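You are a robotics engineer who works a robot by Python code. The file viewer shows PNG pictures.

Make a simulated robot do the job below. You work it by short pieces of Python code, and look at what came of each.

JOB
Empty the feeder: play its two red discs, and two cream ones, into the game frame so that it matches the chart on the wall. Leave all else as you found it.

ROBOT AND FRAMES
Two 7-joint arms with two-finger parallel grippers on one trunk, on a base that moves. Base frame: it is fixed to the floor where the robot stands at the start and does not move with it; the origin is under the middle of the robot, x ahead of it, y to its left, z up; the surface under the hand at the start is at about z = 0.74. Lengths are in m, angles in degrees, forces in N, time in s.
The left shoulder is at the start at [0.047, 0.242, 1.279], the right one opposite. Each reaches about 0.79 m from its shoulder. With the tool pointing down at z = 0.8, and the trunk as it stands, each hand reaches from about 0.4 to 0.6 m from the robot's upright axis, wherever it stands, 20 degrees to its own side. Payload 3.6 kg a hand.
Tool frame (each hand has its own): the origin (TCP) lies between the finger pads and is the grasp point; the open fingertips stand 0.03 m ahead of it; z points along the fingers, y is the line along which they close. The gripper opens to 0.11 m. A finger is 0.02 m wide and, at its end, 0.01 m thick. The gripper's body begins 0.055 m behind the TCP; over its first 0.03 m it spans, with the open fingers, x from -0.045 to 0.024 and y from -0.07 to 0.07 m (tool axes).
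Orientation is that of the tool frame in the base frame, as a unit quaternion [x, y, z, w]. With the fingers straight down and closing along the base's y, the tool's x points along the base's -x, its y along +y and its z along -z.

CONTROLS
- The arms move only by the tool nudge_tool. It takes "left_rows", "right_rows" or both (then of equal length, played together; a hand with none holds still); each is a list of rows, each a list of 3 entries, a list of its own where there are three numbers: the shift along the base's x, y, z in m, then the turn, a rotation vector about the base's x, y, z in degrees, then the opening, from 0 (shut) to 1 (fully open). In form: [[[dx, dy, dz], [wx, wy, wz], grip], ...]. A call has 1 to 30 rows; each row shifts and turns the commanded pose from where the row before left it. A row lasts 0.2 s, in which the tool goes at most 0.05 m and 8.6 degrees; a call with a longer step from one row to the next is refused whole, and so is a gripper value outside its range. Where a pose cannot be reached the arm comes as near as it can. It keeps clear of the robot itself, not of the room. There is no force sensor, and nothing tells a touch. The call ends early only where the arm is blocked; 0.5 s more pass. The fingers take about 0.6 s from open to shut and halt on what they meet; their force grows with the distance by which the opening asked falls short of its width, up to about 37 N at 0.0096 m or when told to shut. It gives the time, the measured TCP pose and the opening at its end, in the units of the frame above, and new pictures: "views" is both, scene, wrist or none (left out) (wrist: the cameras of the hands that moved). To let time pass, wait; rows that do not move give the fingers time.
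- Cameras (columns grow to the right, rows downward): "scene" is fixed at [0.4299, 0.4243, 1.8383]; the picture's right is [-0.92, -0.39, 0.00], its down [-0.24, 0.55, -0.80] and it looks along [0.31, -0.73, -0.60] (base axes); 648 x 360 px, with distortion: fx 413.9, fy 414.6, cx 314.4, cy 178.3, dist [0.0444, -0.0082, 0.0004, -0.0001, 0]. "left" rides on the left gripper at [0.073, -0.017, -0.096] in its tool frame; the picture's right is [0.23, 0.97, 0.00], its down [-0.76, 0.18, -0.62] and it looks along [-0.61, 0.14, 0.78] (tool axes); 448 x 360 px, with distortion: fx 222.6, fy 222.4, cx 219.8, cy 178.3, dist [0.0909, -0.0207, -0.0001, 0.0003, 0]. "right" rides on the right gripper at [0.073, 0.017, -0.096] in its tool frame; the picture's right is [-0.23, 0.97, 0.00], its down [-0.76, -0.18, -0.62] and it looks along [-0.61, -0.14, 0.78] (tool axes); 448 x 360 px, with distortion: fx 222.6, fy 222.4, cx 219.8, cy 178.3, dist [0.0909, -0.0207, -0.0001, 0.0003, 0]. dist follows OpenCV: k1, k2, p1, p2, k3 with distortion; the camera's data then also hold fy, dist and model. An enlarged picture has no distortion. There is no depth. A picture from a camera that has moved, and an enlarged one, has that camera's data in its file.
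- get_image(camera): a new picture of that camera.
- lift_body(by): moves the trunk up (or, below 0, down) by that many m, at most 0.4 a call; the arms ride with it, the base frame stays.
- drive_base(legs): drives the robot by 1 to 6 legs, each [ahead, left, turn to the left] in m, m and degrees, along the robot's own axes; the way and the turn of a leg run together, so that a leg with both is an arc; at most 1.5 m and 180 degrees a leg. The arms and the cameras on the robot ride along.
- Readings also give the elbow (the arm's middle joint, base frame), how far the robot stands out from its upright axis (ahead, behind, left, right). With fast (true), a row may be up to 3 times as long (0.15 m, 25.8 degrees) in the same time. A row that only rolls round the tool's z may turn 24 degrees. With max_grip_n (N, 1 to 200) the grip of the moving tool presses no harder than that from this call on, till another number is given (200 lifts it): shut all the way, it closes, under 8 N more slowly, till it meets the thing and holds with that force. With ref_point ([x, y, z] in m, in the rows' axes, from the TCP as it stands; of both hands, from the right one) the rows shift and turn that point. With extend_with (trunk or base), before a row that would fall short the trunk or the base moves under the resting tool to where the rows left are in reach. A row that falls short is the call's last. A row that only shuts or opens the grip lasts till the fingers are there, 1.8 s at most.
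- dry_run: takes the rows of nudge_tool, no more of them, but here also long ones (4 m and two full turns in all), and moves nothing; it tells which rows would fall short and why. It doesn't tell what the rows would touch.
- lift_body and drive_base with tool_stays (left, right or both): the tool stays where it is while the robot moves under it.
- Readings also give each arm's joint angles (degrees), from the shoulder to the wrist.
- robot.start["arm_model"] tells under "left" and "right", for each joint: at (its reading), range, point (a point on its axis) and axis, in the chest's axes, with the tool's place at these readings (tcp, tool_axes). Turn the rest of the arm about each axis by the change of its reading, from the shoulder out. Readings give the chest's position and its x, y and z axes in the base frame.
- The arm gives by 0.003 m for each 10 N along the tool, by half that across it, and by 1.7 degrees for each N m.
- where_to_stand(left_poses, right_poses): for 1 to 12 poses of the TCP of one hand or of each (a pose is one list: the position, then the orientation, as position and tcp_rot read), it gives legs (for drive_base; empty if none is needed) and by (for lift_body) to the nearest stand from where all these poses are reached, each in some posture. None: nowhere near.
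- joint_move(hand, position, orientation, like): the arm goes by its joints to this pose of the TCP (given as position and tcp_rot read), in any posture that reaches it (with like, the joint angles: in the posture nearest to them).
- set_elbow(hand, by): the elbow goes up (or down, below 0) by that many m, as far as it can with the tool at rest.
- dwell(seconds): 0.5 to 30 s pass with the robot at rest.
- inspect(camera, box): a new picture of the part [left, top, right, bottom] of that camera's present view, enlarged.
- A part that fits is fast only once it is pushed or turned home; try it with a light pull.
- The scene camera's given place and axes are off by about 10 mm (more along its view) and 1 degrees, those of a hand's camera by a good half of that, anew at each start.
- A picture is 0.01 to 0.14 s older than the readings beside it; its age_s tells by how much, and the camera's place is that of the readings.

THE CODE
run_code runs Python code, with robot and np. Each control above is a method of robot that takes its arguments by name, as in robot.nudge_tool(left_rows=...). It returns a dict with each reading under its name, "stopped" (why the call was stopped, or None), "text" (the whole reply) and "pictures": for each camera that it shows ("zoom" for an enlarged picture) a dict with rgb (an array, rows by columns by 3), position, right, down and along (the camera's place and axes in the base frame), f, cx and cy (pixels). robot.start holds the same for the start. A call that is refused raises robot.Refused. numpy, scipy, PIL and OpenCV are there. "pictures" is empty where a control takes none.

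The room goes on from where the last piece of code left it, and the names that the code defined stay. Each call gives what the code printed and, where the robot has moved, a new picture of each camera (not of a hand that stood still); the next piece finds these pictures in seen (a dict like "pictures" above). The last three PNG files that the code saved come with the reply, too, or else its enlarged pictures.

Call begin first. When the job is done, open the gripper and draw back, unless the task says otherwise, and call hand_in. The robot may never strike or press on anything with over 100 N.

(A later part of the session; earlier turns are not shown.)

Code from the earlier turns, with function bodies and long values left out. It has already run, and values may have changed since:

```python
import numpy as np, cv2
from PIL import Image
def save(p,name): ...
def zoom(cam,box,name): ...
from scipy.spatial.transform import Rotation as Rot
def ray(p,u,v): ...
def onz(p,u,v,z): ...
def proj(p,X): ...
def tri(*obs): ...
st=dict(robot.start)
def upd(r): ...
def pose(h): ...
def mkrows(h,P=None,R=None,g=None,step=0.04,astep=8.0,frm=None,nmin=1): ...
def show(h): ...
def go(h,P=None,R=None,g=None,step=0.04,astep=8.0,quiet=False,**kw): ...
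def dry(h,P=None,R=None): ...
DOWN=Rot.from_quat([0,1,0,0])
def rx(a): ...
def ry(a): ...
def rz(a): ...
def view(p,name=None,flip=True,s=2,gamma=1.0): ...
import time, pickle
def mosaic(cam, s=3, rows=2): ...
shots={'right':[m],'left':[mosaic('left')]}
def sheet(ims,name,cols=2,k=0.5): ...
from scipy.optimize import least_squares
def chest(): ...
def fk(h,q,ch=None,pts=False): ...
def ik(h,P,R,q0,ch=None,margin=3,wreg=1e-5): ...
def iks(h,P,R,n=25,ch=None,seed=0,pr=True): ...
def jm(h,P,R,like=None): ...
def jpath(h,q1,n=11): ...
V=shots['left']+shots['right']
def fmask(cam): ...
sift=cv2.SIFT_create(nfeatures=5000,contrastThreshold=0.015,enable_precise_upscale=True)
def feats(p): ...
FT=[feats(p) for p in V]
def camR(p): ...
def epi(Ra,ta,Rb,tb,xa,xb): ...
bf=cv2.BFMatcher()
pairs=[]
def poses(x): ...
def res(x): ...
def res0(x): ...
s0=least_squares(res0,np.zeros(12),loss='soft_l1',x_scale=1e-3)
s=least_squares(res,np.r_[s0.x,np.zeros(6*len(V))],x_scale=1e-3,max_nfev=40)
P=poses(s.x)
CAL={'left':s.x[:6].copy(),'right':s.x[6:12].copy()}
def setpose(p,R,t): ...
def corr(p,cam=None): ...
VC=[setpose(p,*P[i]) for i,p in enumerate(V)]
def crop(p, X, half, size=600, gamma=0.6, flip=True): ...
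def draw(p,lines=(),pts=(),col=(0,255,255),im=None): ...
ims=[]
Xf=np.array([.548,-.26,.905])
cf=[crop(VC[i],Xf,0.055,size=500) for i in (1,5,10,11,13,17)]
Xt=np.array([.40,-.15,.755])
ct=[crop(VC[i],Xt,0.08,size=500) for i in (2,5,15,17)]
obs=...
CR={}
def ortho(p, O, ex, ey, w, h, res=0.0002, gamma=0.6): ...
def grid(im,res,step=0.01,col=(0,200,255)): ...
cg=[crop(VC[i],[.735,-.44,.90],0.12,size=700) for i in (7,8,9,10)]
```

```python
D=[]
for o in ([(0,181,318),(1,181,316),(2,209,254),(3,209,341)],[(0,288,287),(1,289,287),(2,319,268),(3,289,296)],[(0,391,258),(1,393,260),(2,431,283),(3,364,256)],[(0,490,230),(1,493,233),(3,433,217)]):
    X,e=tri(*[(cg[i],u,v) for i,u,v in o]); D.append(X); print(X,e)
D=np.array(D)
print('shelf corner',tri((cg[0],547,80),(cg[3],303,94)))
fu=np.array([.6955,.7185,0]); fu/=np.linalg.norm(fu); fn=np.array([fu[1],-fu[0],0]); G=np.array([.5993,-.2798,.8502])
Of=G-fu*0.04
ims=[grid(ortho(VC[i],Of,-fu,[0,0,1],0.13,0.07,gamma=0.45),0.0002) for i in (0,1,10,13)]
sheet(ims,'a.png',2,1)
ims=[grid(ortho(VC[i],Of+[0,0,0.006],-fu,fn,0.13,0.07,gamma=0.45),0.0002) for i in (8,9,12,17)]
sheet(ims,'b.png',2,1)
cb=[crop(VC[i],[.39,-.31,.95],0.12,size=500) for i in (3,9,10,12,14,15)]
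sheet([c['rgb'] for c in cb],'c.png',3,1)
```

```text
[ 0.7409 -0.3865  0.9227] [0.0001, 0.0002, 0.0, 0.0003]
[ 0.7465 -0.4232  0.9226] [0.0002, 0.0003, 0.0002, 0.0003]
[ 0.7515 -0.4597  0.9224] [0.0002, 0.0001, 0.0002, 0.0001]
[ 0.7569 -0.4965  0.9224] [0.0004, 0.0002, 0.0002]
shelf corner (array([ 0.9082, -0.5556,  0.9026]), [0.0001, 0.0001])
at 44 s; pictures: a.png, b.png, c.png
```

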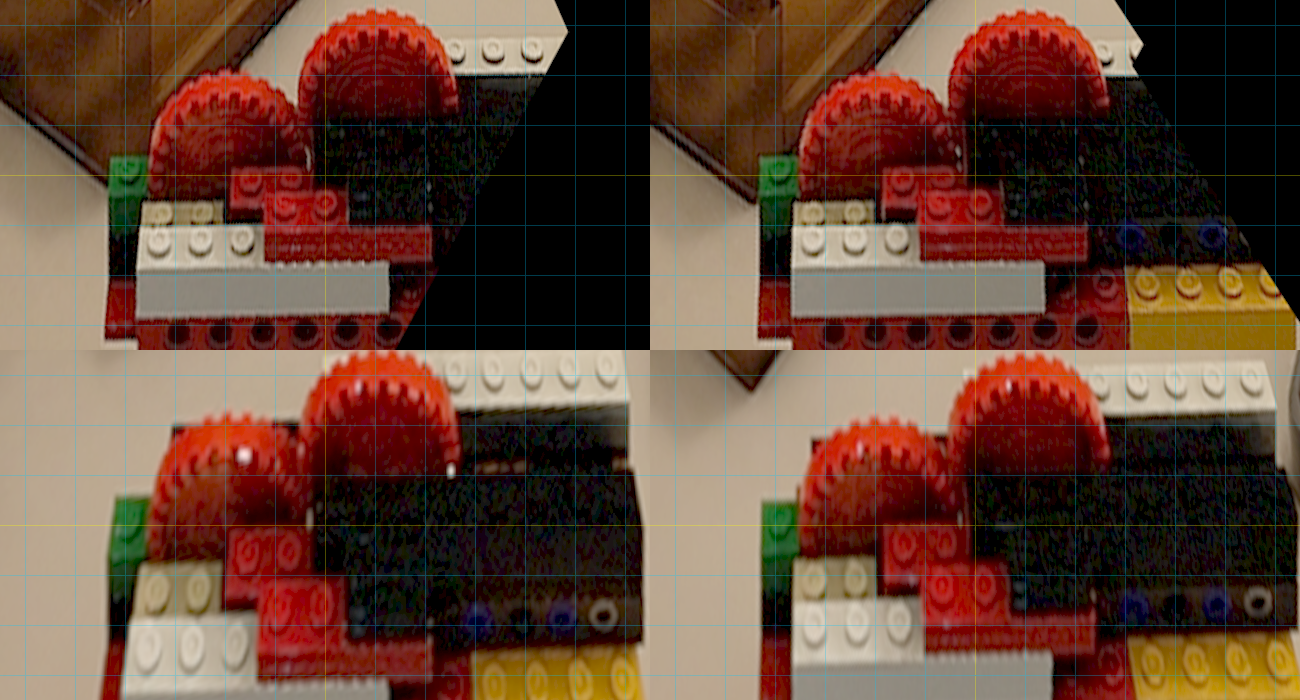

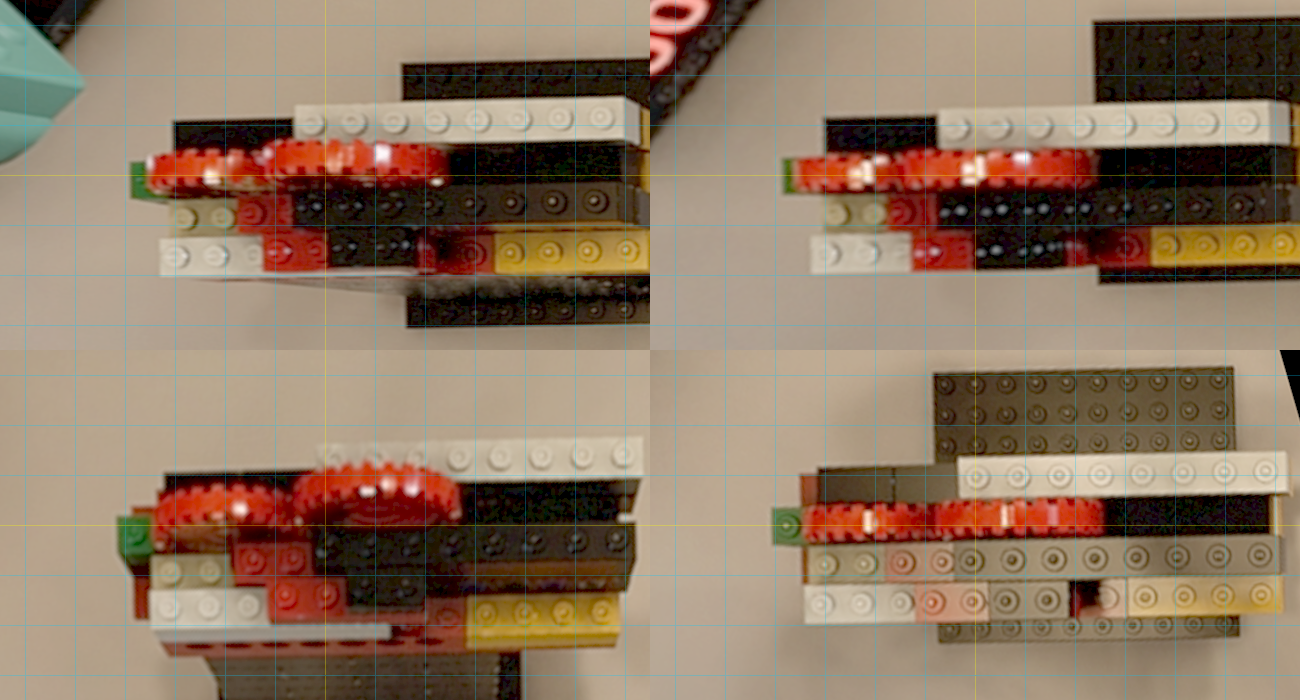

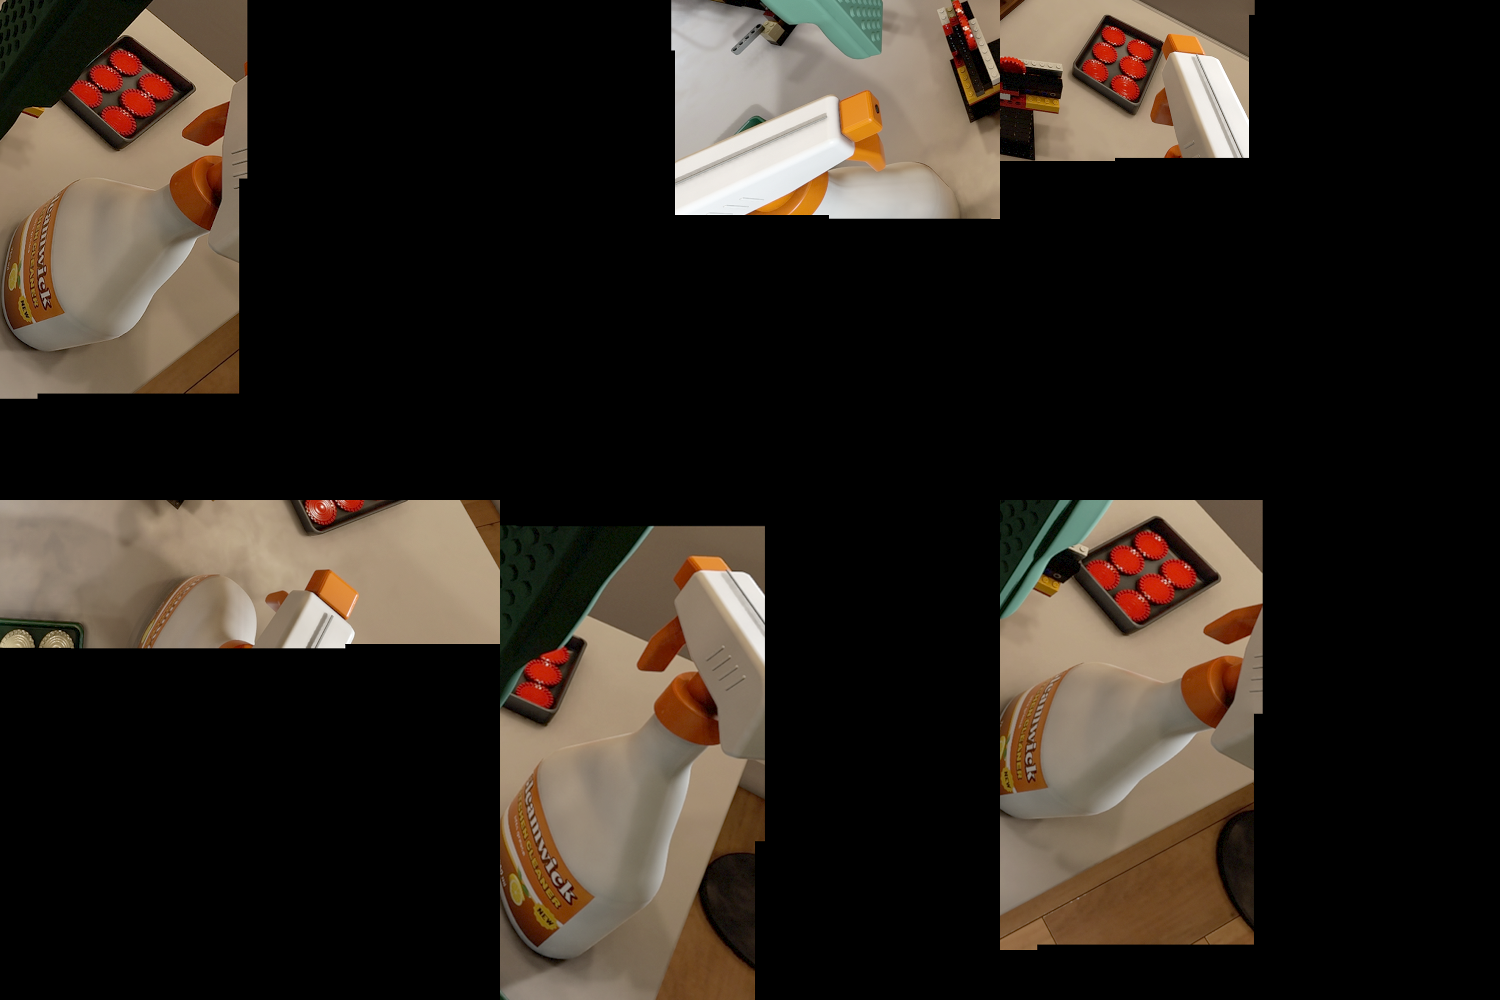

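```python
def oray(p,O,ex,ey,W,H,u,v,res=0.0002):
    X=np.array(O)+(u-W/2)*res*np.array(ex)-(v-H/2)*res*np.array(ey); uv=proj(p,X)[0]; return (p,uv[0],uv[1])
def T2(*o):
    X,e=tri(*[oray(VC[i],Of+[0,0,.006],-fu,fn,650,350,u,v) for i,u,v in o]); return X,round((X-G)@-fu,4),round((X-G)@fn,4),e
print('white far',T2((8,601,117),(9,596,122),(12,624,104),(17,607,121)))
print('black near',T2((8,595,201),(12,619,189),(17,611,203)))
print('red inner1',T2((8,255,214),(12,254,210),(17,255,213)))
print('red outer2',T2((12,326,245),(17,322,251)))
print('black far corner',T2((8,174,121),(9,175,118),(12,165,123),(17,168,117)))
print('nozzle',tri((cb[1],378,107),(cb[2],183,37),(cb[3],343,578)))
print('nozzle top',tri((cb[1],358,103),(cb[2],184,44),(cb[3],336,593),(cb[4],207,63)))
ims=[grid(ortho(VC[i],[.40,-.28,z],[0,-1,0],[1,0,0],0.3,0.2,res=0.0005,gamma=0.6),0.0005,0.02) for i,z in ((9,1.0),(10,1.0),(12,1.0),(17,1.0))]
sheet(ims,'a.png',2,1)
fd=np.polyfit(np.arange(4),D,1); gd=fd[0]/np.linalg.norm(fd[0]); print(fd,np.degrees(np.arctan2(gd[0],-gd[1])))
slot=lambda k:fd[1]+fd[0]*(k-1.5)
for yaw in (98.3,-81.7):
  for tilt in (0,):
    R=rz(yaw)*DOWN
    r=robot.where_to_stand(right_poses=[[*(slot(k)+[0,0,dz]).tolist(),*R.as_quat().tolist()] for k in (2,4) for dz in (.035,.10)]); print(yaw,r['text'])
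```

```text
white far (array([ 0.5383, -0.3575,  0.8662]), np.float64(0.0983), np.float64(0.0102), [0.0003, 0.0003, 0.0007, 0.0012])
black near (array([ 0.5269, -0.3459,  0.8668]), np.float64(0.0979), np.float64(-0.0061), [0.0003, 0.0001, 0.0003])
red inner1 (array([ 0.5757, -0.2933,  0.8568]), np.float64(0.0261), np.float64(-0.0076), [0.0003, 0.0004, 0.0001])
red outer2 (array([ 0.5603, -0.2983,  0.8604]), np.float64(0.0404), np.float64(-0.0152), [0.0001, 0.0001])
black far corner (array([ 0.6025, -0.2932,  0.8524]), np.float64(0.0074), np.float64(0.0116), [0.0003, 0.0001, 0.0001, 0.0002])
nozzle (array([ 0.424 , -0.3241,  1.0462]), [0.0551, 0.0263, 0.067])
nozzle top (array([ 0.4295, -0.3158,  1.0391]), [0.0485, 0.017, 0.0728, 0.0249])
[[ 0.0053 -0.0367 -0.0001]
 [ 0.741  -0.3865  0.9227]] 8.230379427499688
98.3 legs: [[0.15, -0.15, 0.0], [0.0, 0.0, 15.0]]
by: -0.1
-81.7 legs: [[0.15, -0.15, 0.0], [0.0, 0.0, 15.0]]
by: -0.1
at 44 s; pictures: scene, a.png
```

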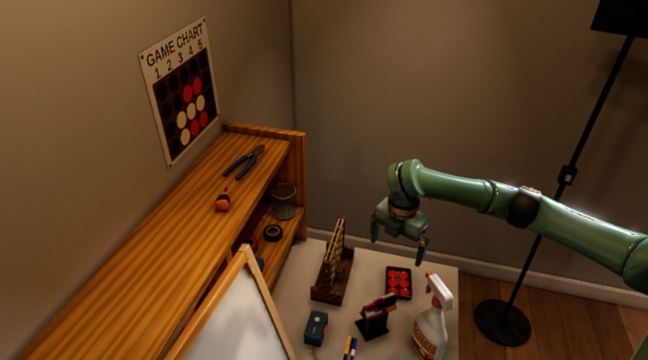

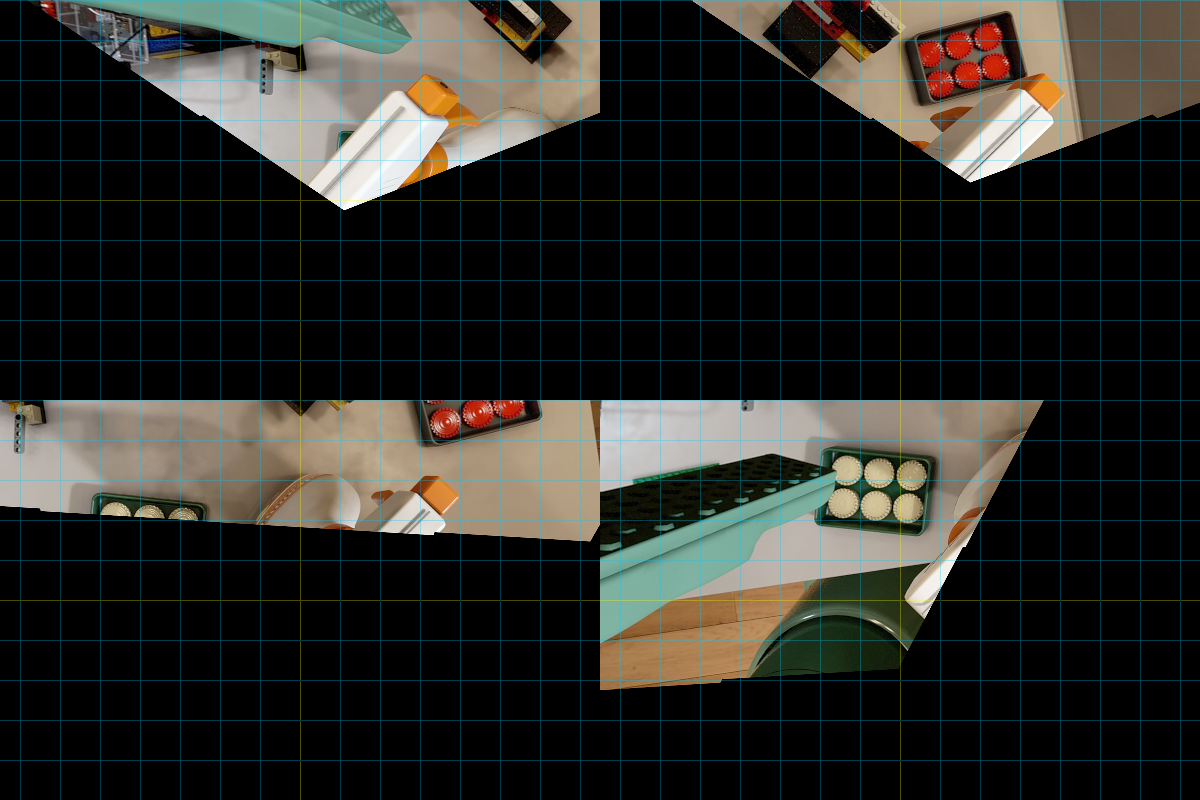

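```python
Tc=np.mean(list(CR.values()),0); tu=(CR['C']+CR['F']-CR['A']-CR['D']); tu[2]=0; tu/=np.linalg.norm(tu); tv=np.array([-tu[1],tu[0],0]); print(Tc,tu,tv)
for k in CR: print(k,(CR[k]-Tc)@tu,(CR[k]-Tc)@tv)
ims=[grid(ortho(VC[i],[Tc[0],Tc[1],z],tu,tv,0.14,0.10,res=0.0002,gamma=0.45),0.0002,0.01) for z in (0.7487,0.742,0.760) for i in (15,2)]
sheet(ims,'a.png',2,1)
```

```text
[ 0.3951 -0.159   0.7487] [-0.0791 -0.9969  0.    ] [ 0.9969 -0.0791  0.    ]
A -0.03489908649606917 0.017998726372511875
B 0.0004646320081214333 0.018069735245516128
C 0.036345631365718604 0.01788706910369602
D -0.03592099314932543 -0.01803087955680389
E -0.0009022088211134593 -0.018005428876931996
F 0.0349120250926679 -0.017919222287988038
at 44 s; pictures: a.png
```

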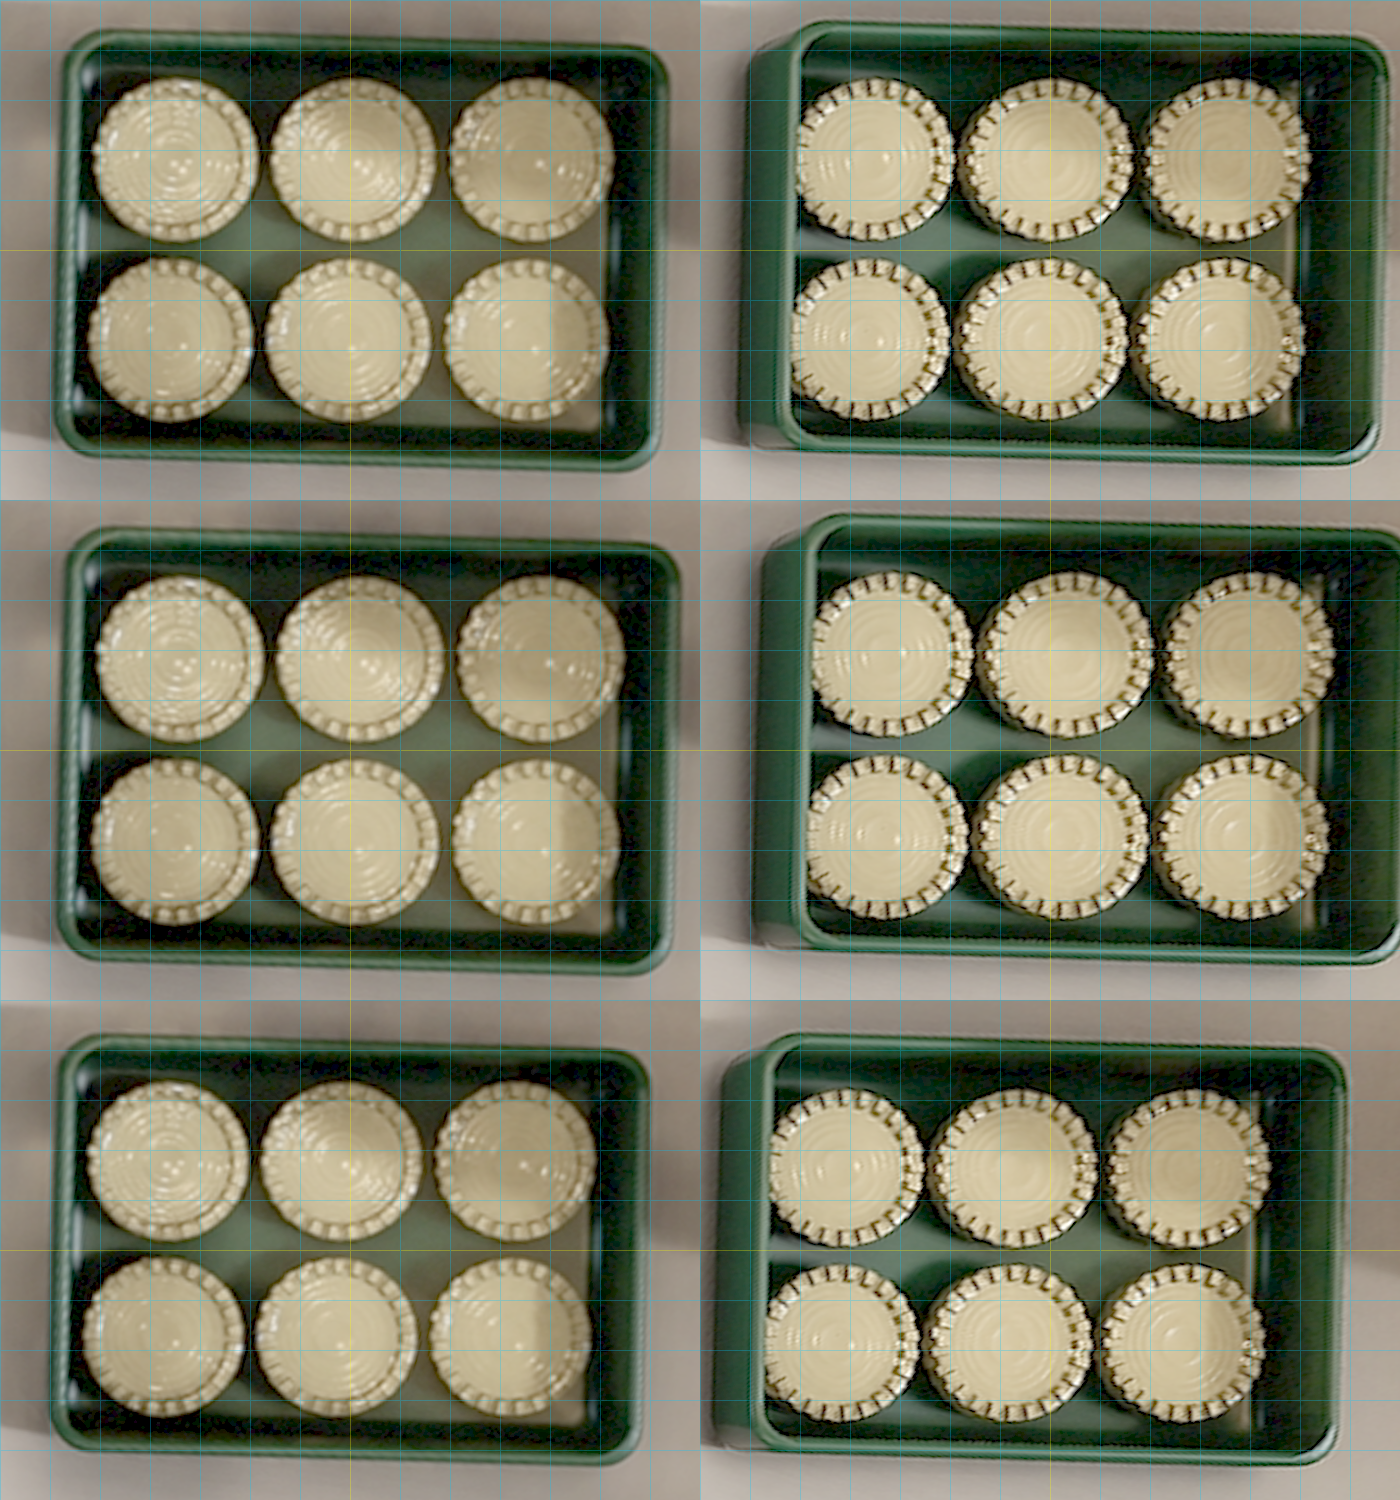

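```python
go('right',[0.45,-0.50,1.15],rz(45)*DOWN)
dry('right',[0.18,-0.62,1.05],rz(50)*DOWN)
```

```text
right [ 0.4479 -0.5007  1.1507] z [ 0.0048  0.0042 -1.    ] y [-0.7093  0.7049 -0.0005] open 0.1101 J [75.3, 70.4, -52.5, 85.3, 135.0, -138.8, 19.4] elb [0.1737, -0.528, 1.2527]
every row is in reach
at 45 s; pictures: scene, right
```

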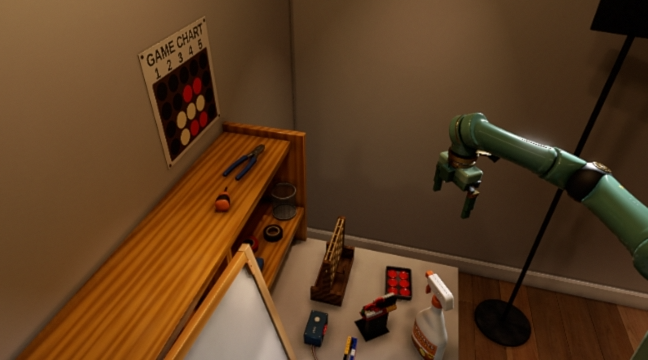

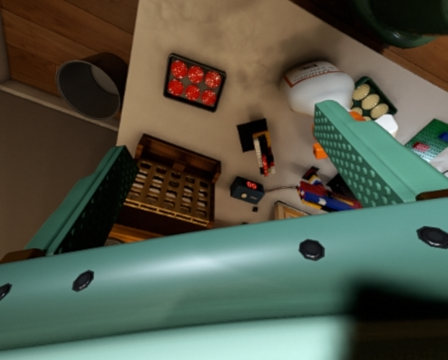

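```python
go('right',[0.18,-0.62,1.05],rz(50)*DOWN)
m=corr(mosaic('right')); vm=view(m,'a.png',s=1,gamma=0.5)
```

```text
right [ 0.1823 -0.6173  1.0487] z [-0.0001 -0.0045 -1.    ] y [-0.7638  0.6455 -0.0028] open 0.1101 J [63.3, 121.2, -83.6, 108.0, 120.9, -77.8, -41.9] elb [-0.0684, -0.5257, 1.3522]
at 47 s; pictures: scene, right, a.png
```

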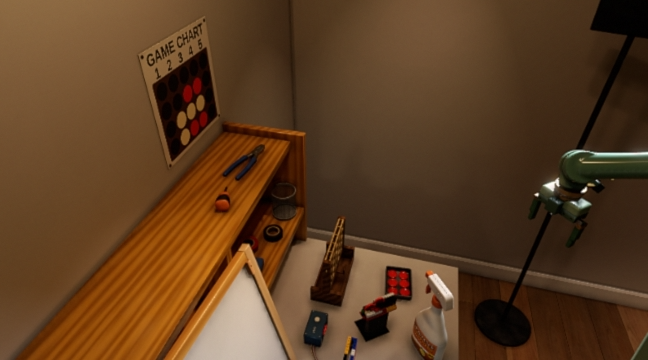

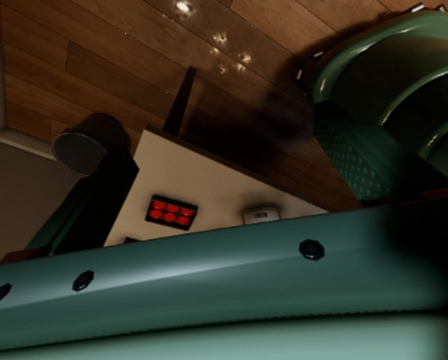

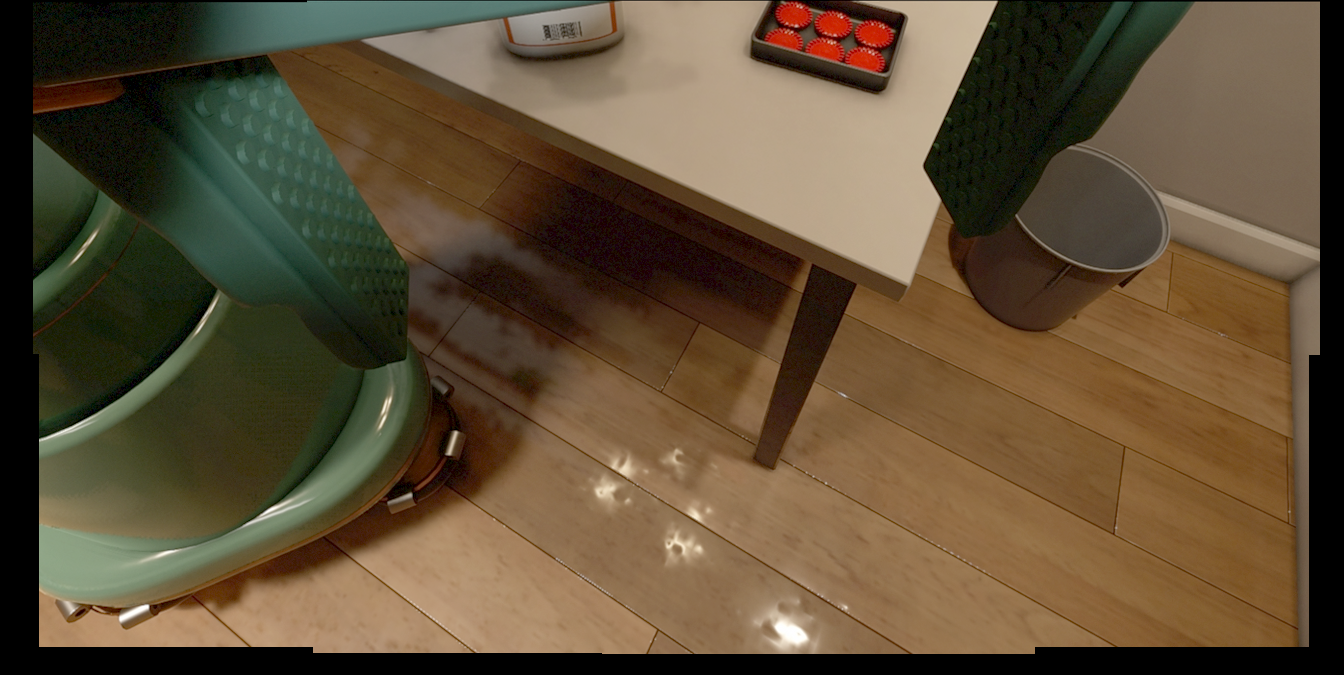

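```python
print('leg',onz(vm,765,466,0.0),'edge',onz(vm,905,285,0.74),onz(vm,370,45,0.74),'wheel',onz(vm,460,455,0.03))
def chest_at(x,y,hd,z):
    Rz=rz(hd).as_matrix(); return np.array([x,y,0])+Rz@np.array([0.028,0,z]),Rz@ry(4.4).as_matrix()
ch=chest_at(.08,-.2,20,1.20)
def tq(h,name,P,R,q0):
    q,e=ik(h,np.array(P),R,np.array(q0,float),ch); pp=fk(h,q,ch,True)[2]; print(name,round(e,4),q.round(),'elb',pp[3].round(2),'wr',pp[5].round(2)); return q
q=[80,60,-70,90,125,-120,40]
tq('right','feeder',[.565,-.315,.90],rz(45)*DOWN,q)
for k in(2,4): tq('right','slot',slot(k)+[0,0,.04],rz(98.2)*DOWN,q); tq('right','slot hi',slot(k)+[0,0,.12],rz(98.2)*DOWN,q)
ql=st['left_joint angles']
tq('left','tray',[.38,-.125,.774],rz(39)*DOWN,ql)
tq('left','tray up',[.38,-.125,.95],rz(39)*DOWN,ql)
```

```text
leg [ 0.4089 -0.6048  0.    ] edge [ 0.3723 -0.6537  0.74  ] [ 0.3054 -0.1841  0.74  ] wheel [ 0.1329 -0.2201  0.03  ]
feeder 0.0 [  67.   57.  -76.  112.  106. -105.   61.] elb [ 0.46 -0.58  1.12] wr [ 0.57 -0.32  1.09]
slot 0.0 [  75.   48.  -63.   65.  112. -117.  -26.] elb [ 0.49 -0.54  1.14] wr [ 0.74 -0.4   1.15]
slot hi 0.0 [  83.   48.  -61.   65.  122. -133.  -16.] elb [ 0.49 -0.53  1.17] wr [ 0.74 -0.4   1.23]
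slot 0.0 [  75.   53.  -62.   58.  112. -115.  -38.] elb [ 0.48 -0.56  1.14] wr [ 0.75 -0.48  1.15]
slot hi 0.0 [  83.   52.  -59.   58.  120. -131.  -28.] elb [ 0.48 -0.56  1.17] wr [ 0.75 -0.48  1.23]
tray 0.0 [  72.    4. -112.   96. -140.   84.  -84.] elb [0.31 0.14 1.07] wr [ 0.38 -0.12  0.96]
tray up 0.0 [  95.    6. -102.  112. -122.   94.  -83.] elb [0.33 0.15 1.2 ] wr [ 0.38 -0.12  1.14]
at 47 s; pictures: none, as the robot has not moved
```

```python
go('right',[0.22,-0.58,1.20],rz(45)*DOWN,quiet=True)
go('right',[0.38,-0.40,1.22],rz(45)*DOWN)
go('left',[0.38,0.20,1.20],rz(15)*DOWN)
r=upd(robot.drive_base(legs=[[0.0,-0.195,0],[0,0,25]])); print(r['text'])
```

```text
right [ 0.3797 -0.4022  1.2218] z [-0.0004  0.0063 -1.    ] y [-0.703   0.7112  0.0048] open 0.1101 J [-5.9, 125.2, 11.5, 110.2, 150.7, -93.1, 6.6] elb [0.1058, -0.493, 1.457]
left [0.3802 0.2001 1.201 ] z [-0.0082  0.0009 -1.    ] y [-0.2637  0.9646  0.003 ] open 0.1097 J [127.0, 48.2, -107.0, 119.4, -100.5, 105.3, -130.7] elb [0.2474, 0.4539, 1.3968]
t: 55.2
left_position: [0.2607, 0.146, 1.2017]
left_tcp_rot: [-0.342, 0.94, -0.001, -0.004]
left_opening: 0.1097
left_joint angles: [126.9, 48.1, -106.9, 119.3, -100.4, 105.2, -130.8]
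left_elbow: [0.033, 0.3235, 1.3959]
right_position: [0.5138, -0.3997, 1.2219]
right_tcp_rot: [-0.571, 0.821, 0.002, 0.0]
right_opening: 0.1101
right_joint angles: [-5.8, 125.2, 11.4, 110.2, 150.7, -93.1, 6.5]
right_elbow: [0.3037, -0.5981, 1.4547]
trunk travel left (down, up): [-0.395, 0.368]
robot x, y, heading: [0.0009, -0.1906, 24.9]
stands out: [0.439, 0.301, 0.524, 0.571]
chest position: [0.0256, -0.1839, 1.2806]
chest axes: [[0.9039, 0.4209, -0.0761], [-0.4221, 0.9066, 0.0005], [0.0692, 0.0316, 0.9971]]
at 55 s; pictures: scene, right, left
```

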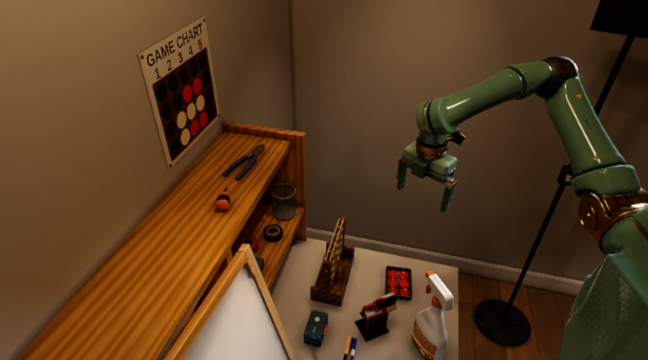

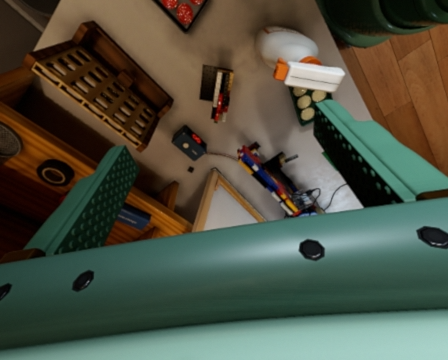

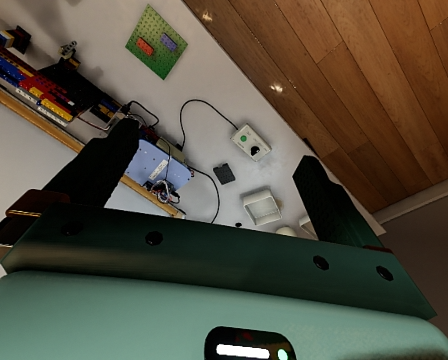

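```python
r=upd(robot.drive_base(legs=[[0.052,-0.034,0]]))
r=upd(robot.lift_body(by=-0.07)); print(r['text'])
m=corr(mosaic('right')); vm=view(m,'a.png',s=1,gamma=0.5)
```

```text
t: 58.2
left_position: [0.3203, 0.1378, 1.1326]
left_tcp_rot: [-0.344, 0.939, -0.001, -0.003]
left_opening: 0.1097
left_joint angles: [122.3, 50.6, -96.3, 123.2, -106.4, 113.1, -129.9]
left_elbow: [0.1082, 0.3297, 1.2984]
right_position: [0.574, -0.4072, 1.1524]
right_tcp_rot: [-0.572, 0.821, 0.002, 0.001]
right_opening: 0.1101
right_joint angles: [3.4, 128.7, 3.8, 113.8, 152.1, -88.6, 2.7]
right_elbow: [0.3627, -0.5955, 1.4048]
trunk travel left (down, up): [-0.325, 0.438]
robot x, y, heading: [0.0617, -0.2043, 24.9]
stands out: [0.438, 0.328, 0.529, 0.56]
chest position: [0.1022, -0.1856, 1.2098]
chest axes: [[0.899, 0.4194, -0.126], [-0.4228, 0.9062, 0.0001], [0.1142, 0.0532, 0.992]]
at 58 s; pictures: scene, right, left, a.png
```

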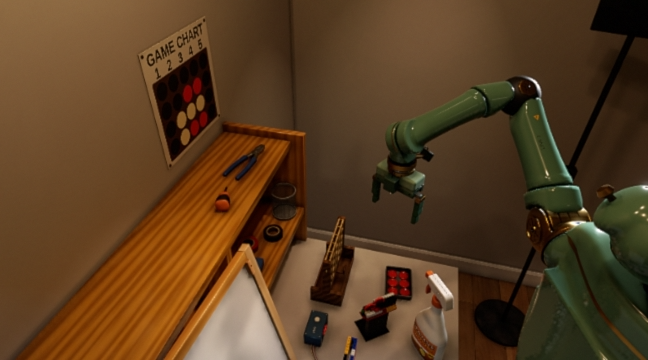

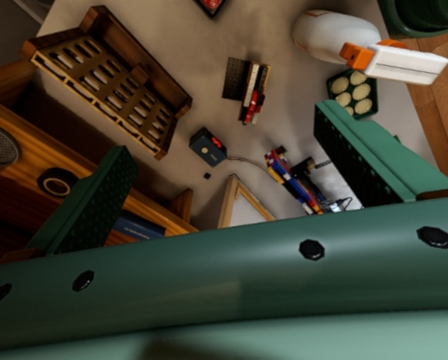

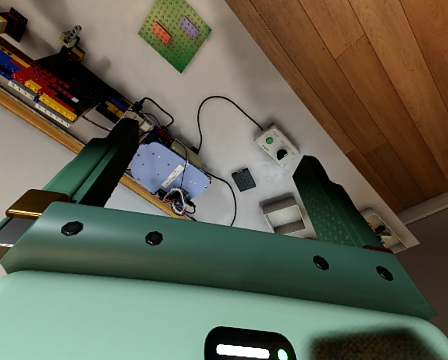

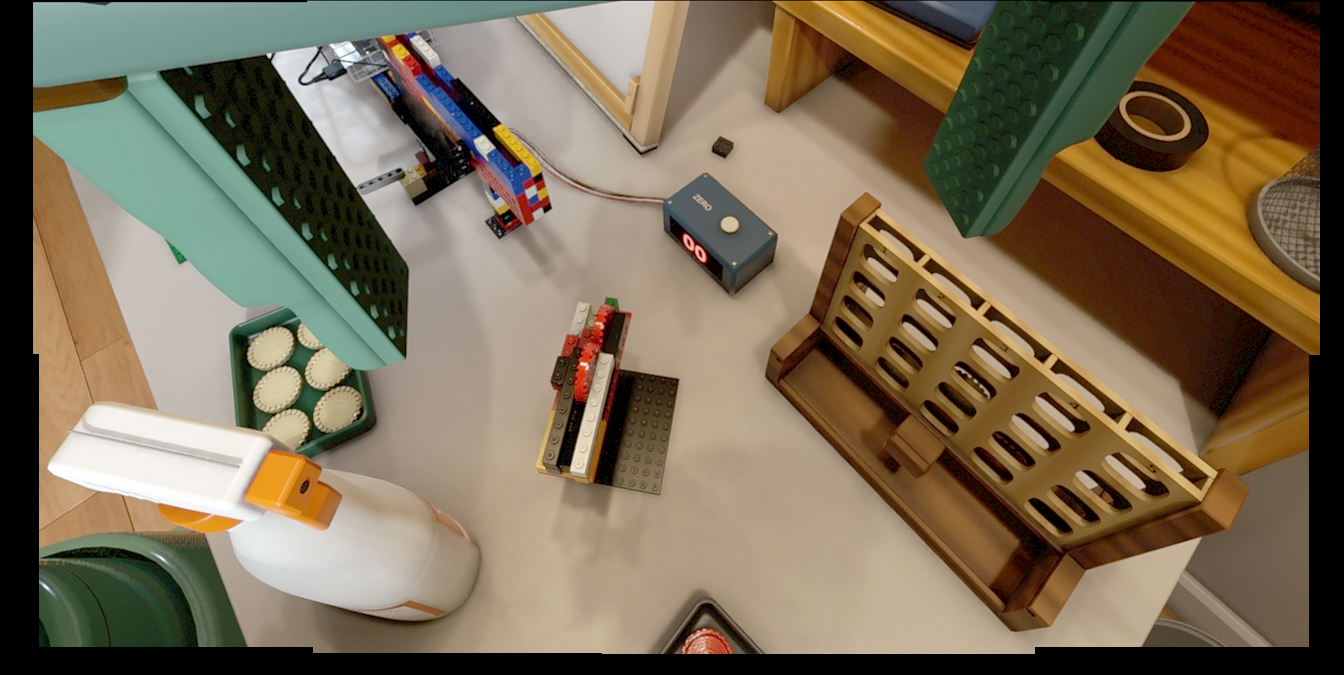

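```python
W1=np.array([0.5824,-0.2745,0.8529]); WF=np.array([0.5383,-0.3575,0.8662])
known=[*D,G,W1,WF,*CR.values()]
Image.fromarray(draw(vm,pts=known)).save('a.png')
N=[m]
dry('right',[0.70,-0.44,1.06],rz(98.2)*DOWN)
go('right',[0.70,-0.44,1.06],rz(98.2)*DOWN); upd(robot.dwell(seconds=0.5))
m=corr(mosaic('right')); N.append(m); vm=view(m,s=1,gamma=0.6)
Image.fromarray(draw(vm,pts=known)).save('b.png')
```

```text
every row is in reach
right [ 0.6997 -0.4394  1.0609] z [-0.0098 -0.0021 -0.9999] y [-0.9895 -0.1439  0.01  ] open 0.1101 J [-33.3, 122.9, 22.9, 84.9, 142.9, -85.8, -40.3] elb [0.4547, -0.5698, 1.3285]
at 60 s; pictures: scene, right, a.png, b.png
```

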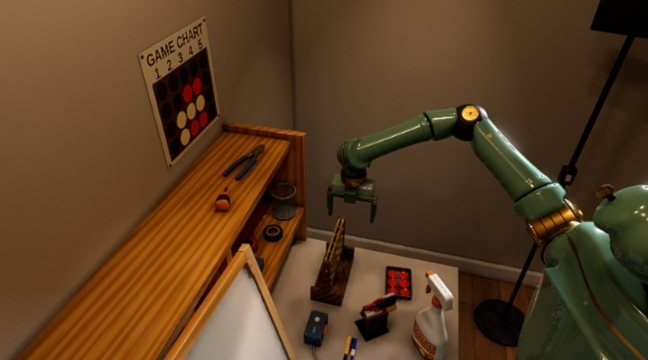

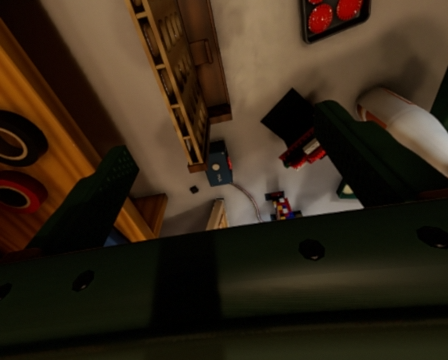

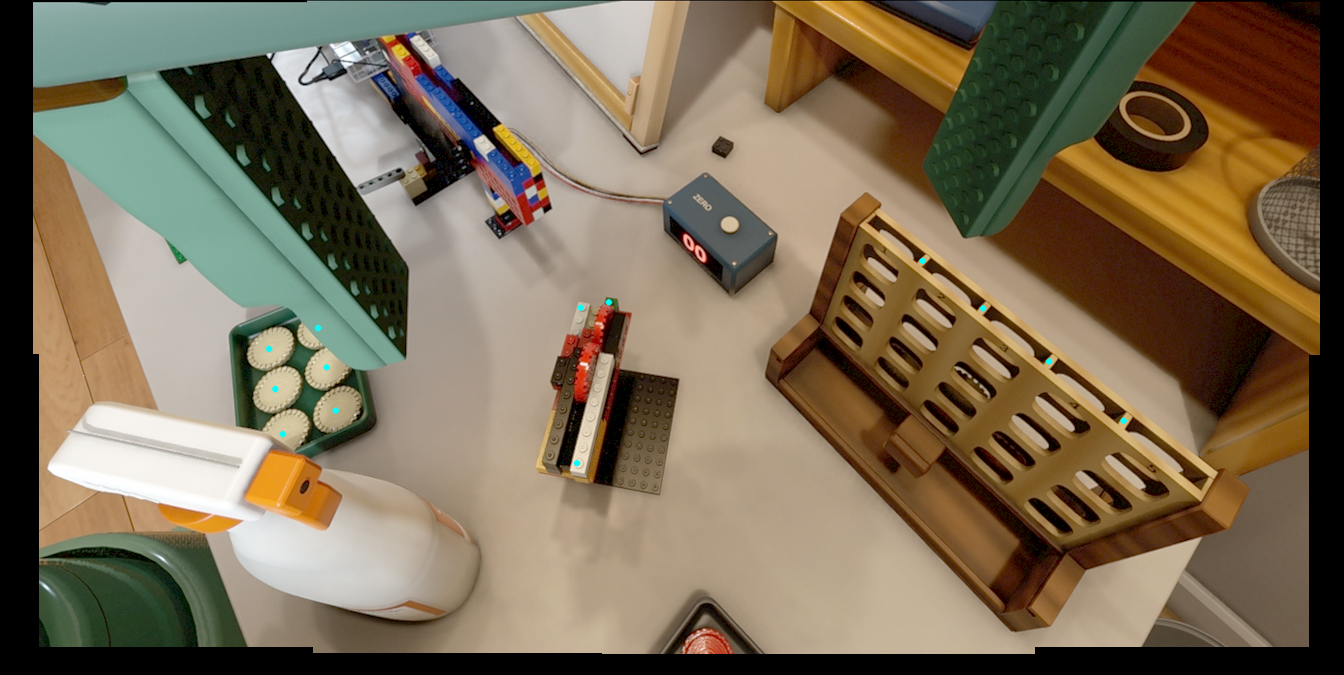

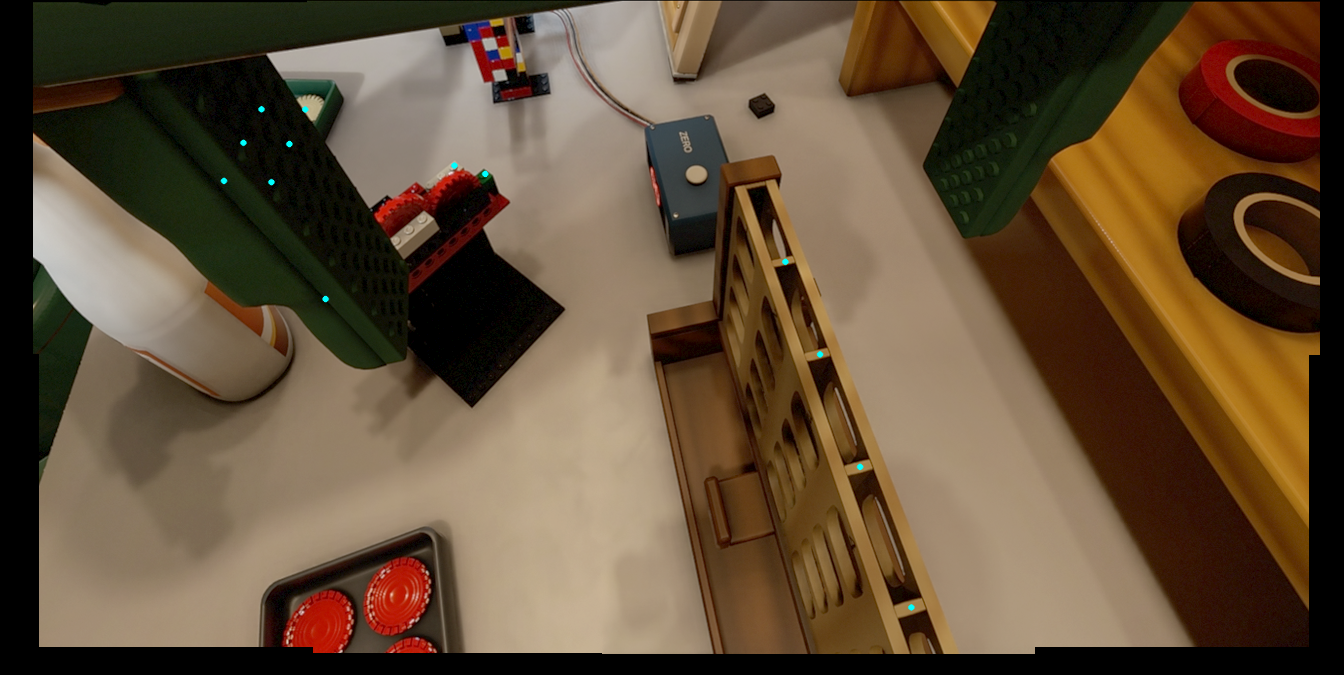

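```python
gu=np.array([gd[0],gd[1],0]); gu/=np.linalg.norm(gu); gn=np.array([-gu[1],gu[0],0]); print(gu,gn)
Image.fromarray(grid(ortho(m,slot(3),gu,gn,0.13,0.03,res=0.0001,gamma=0.6),0.0001,0.005)).save('a.png')
a=np.radians(45.0); fu=np.array([np.cos(a),np.sin(a),0]); fn=np.array([fu[1],-fu[0],0])
print((WF-G)@fn,(W1-G)@fn,(np.array([0.5269,-0.3459,0.8668])-G)@fn,(np.array([0.5757,-0.2933,0.8568])-G)@fn)
R2=G-fu*0.0508; R2[2]=0.862
go('right',[R2[0],R2[1],1.06],rz(45)*DOWN,g=0.27)
go('right',[R2[0]+.005,R2[1]+.005,0.98],rz(45)*DOWN); upd(robot.dwell(seconds=0.5))
m=corr(mosaic('right')); N.append(m); vm=view(m,s=1,gamma=0.6)
Image.fromarray(draw(vm,pts=known)).save('b.png')
```

```text
[ 0.1432 -0.9897  0.    ] [0.9897 0.1432 0.    ]
0.011808683245815306 -0.015697770542341352 -0.004454772721475259 -0.007141778489984164
right [ 0.5647 -0.3165  1.0569] z [ 0.0097 -0.0025 -0.9999] y [-0.7048  0.7094 -0.0086] open 0.0296 J [-22.5, 133.5, 19.6, 120.2, 135.2, -68.6, 40.7] elb [0.4373, -0.5378, 1.3882]
right [ 0.5689 -0.3099  0.9818] z [-0.0063 -0.0004 -1.    ] y [-0.7048  0.7094  0.0041] open 0.0296 J [-37.3, 134.3, 21.5, 118.0, 122.9, -58.5, 42.9] elb [0.4739, -0.5163, 1.3529]
at 63 s; pictures: scene, right, a.png, b.png
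```

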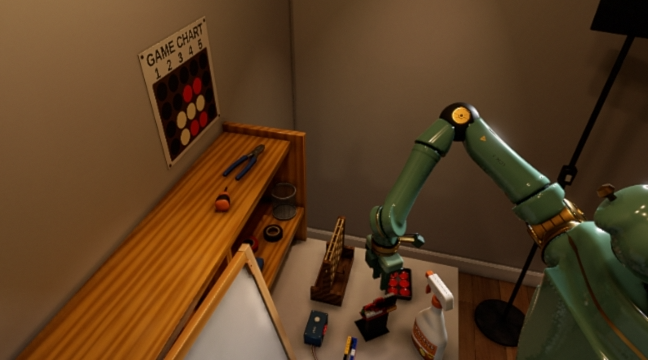

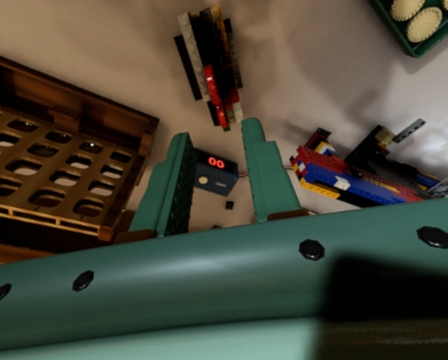

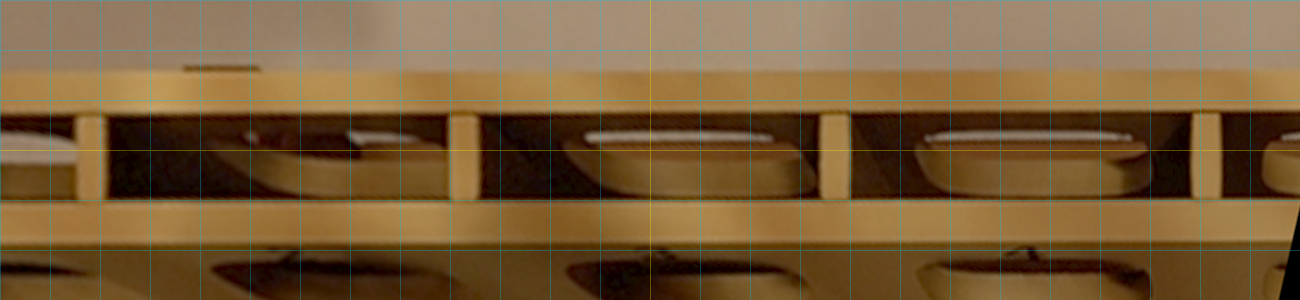

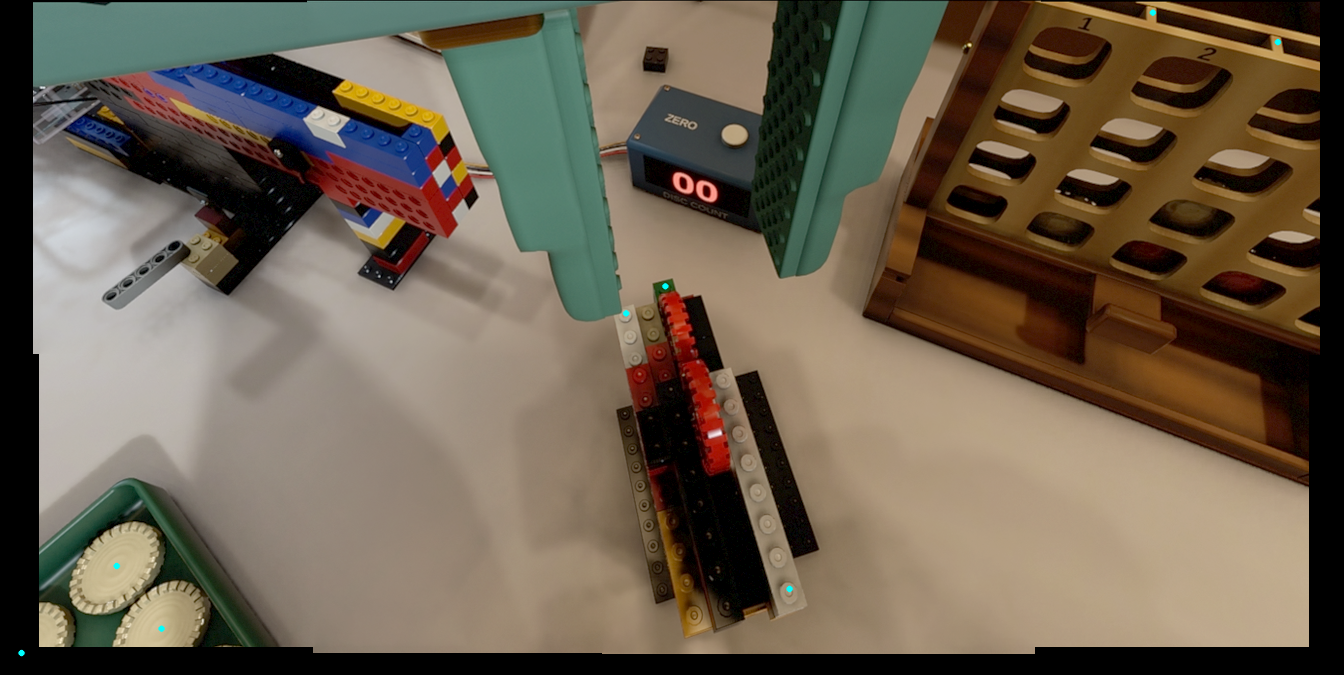

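```python
a=np.radians(47.1); fu=np.array([np.cos(a),np.sin(a),0]); fn=np.array([fu[1],-fu[0],0]); Z=np.array([0,0,1.])
def circ(C,n,r=0.016,k=48):
    n=np.array(n,float); n/=np.linalg.norm(n); e=np.cross(n,[0,0,1] if abs(n[2])<.9 else [1,0,0]); e/=np.linalg.norm(e); f=np.cross(n,e); t=np.linspace(0,2*np.pi,k)
    return np.array(C)+r*(np.cos(t)[:,None]*e+np.sin(t)[:,None]*f)
def disc(C,n,r=0.016,t=0.007): n=np.array(n,float); return [circ(np.array(C)+s*t/2*n,n,r) for s in(1,-1)]
R2=G-fu*0.0508; R2[2]=0.8615; R1=G-fu*0.0206; R1[2]=0.8495
ims=[]
for p in (VC[0],VC[1],VC[10],VC[13],N[1],N[2]):
    c=crop(p,(R1+R2)/2+[0,0,.005],0.036,size=500,gamma=0.5); ims.append(draw(c,disc(R1,fn)+disc(R2,fn)))
sheet(ims,'a.png',3,1)
```

```text
at 63 s; pictures: a.png
```

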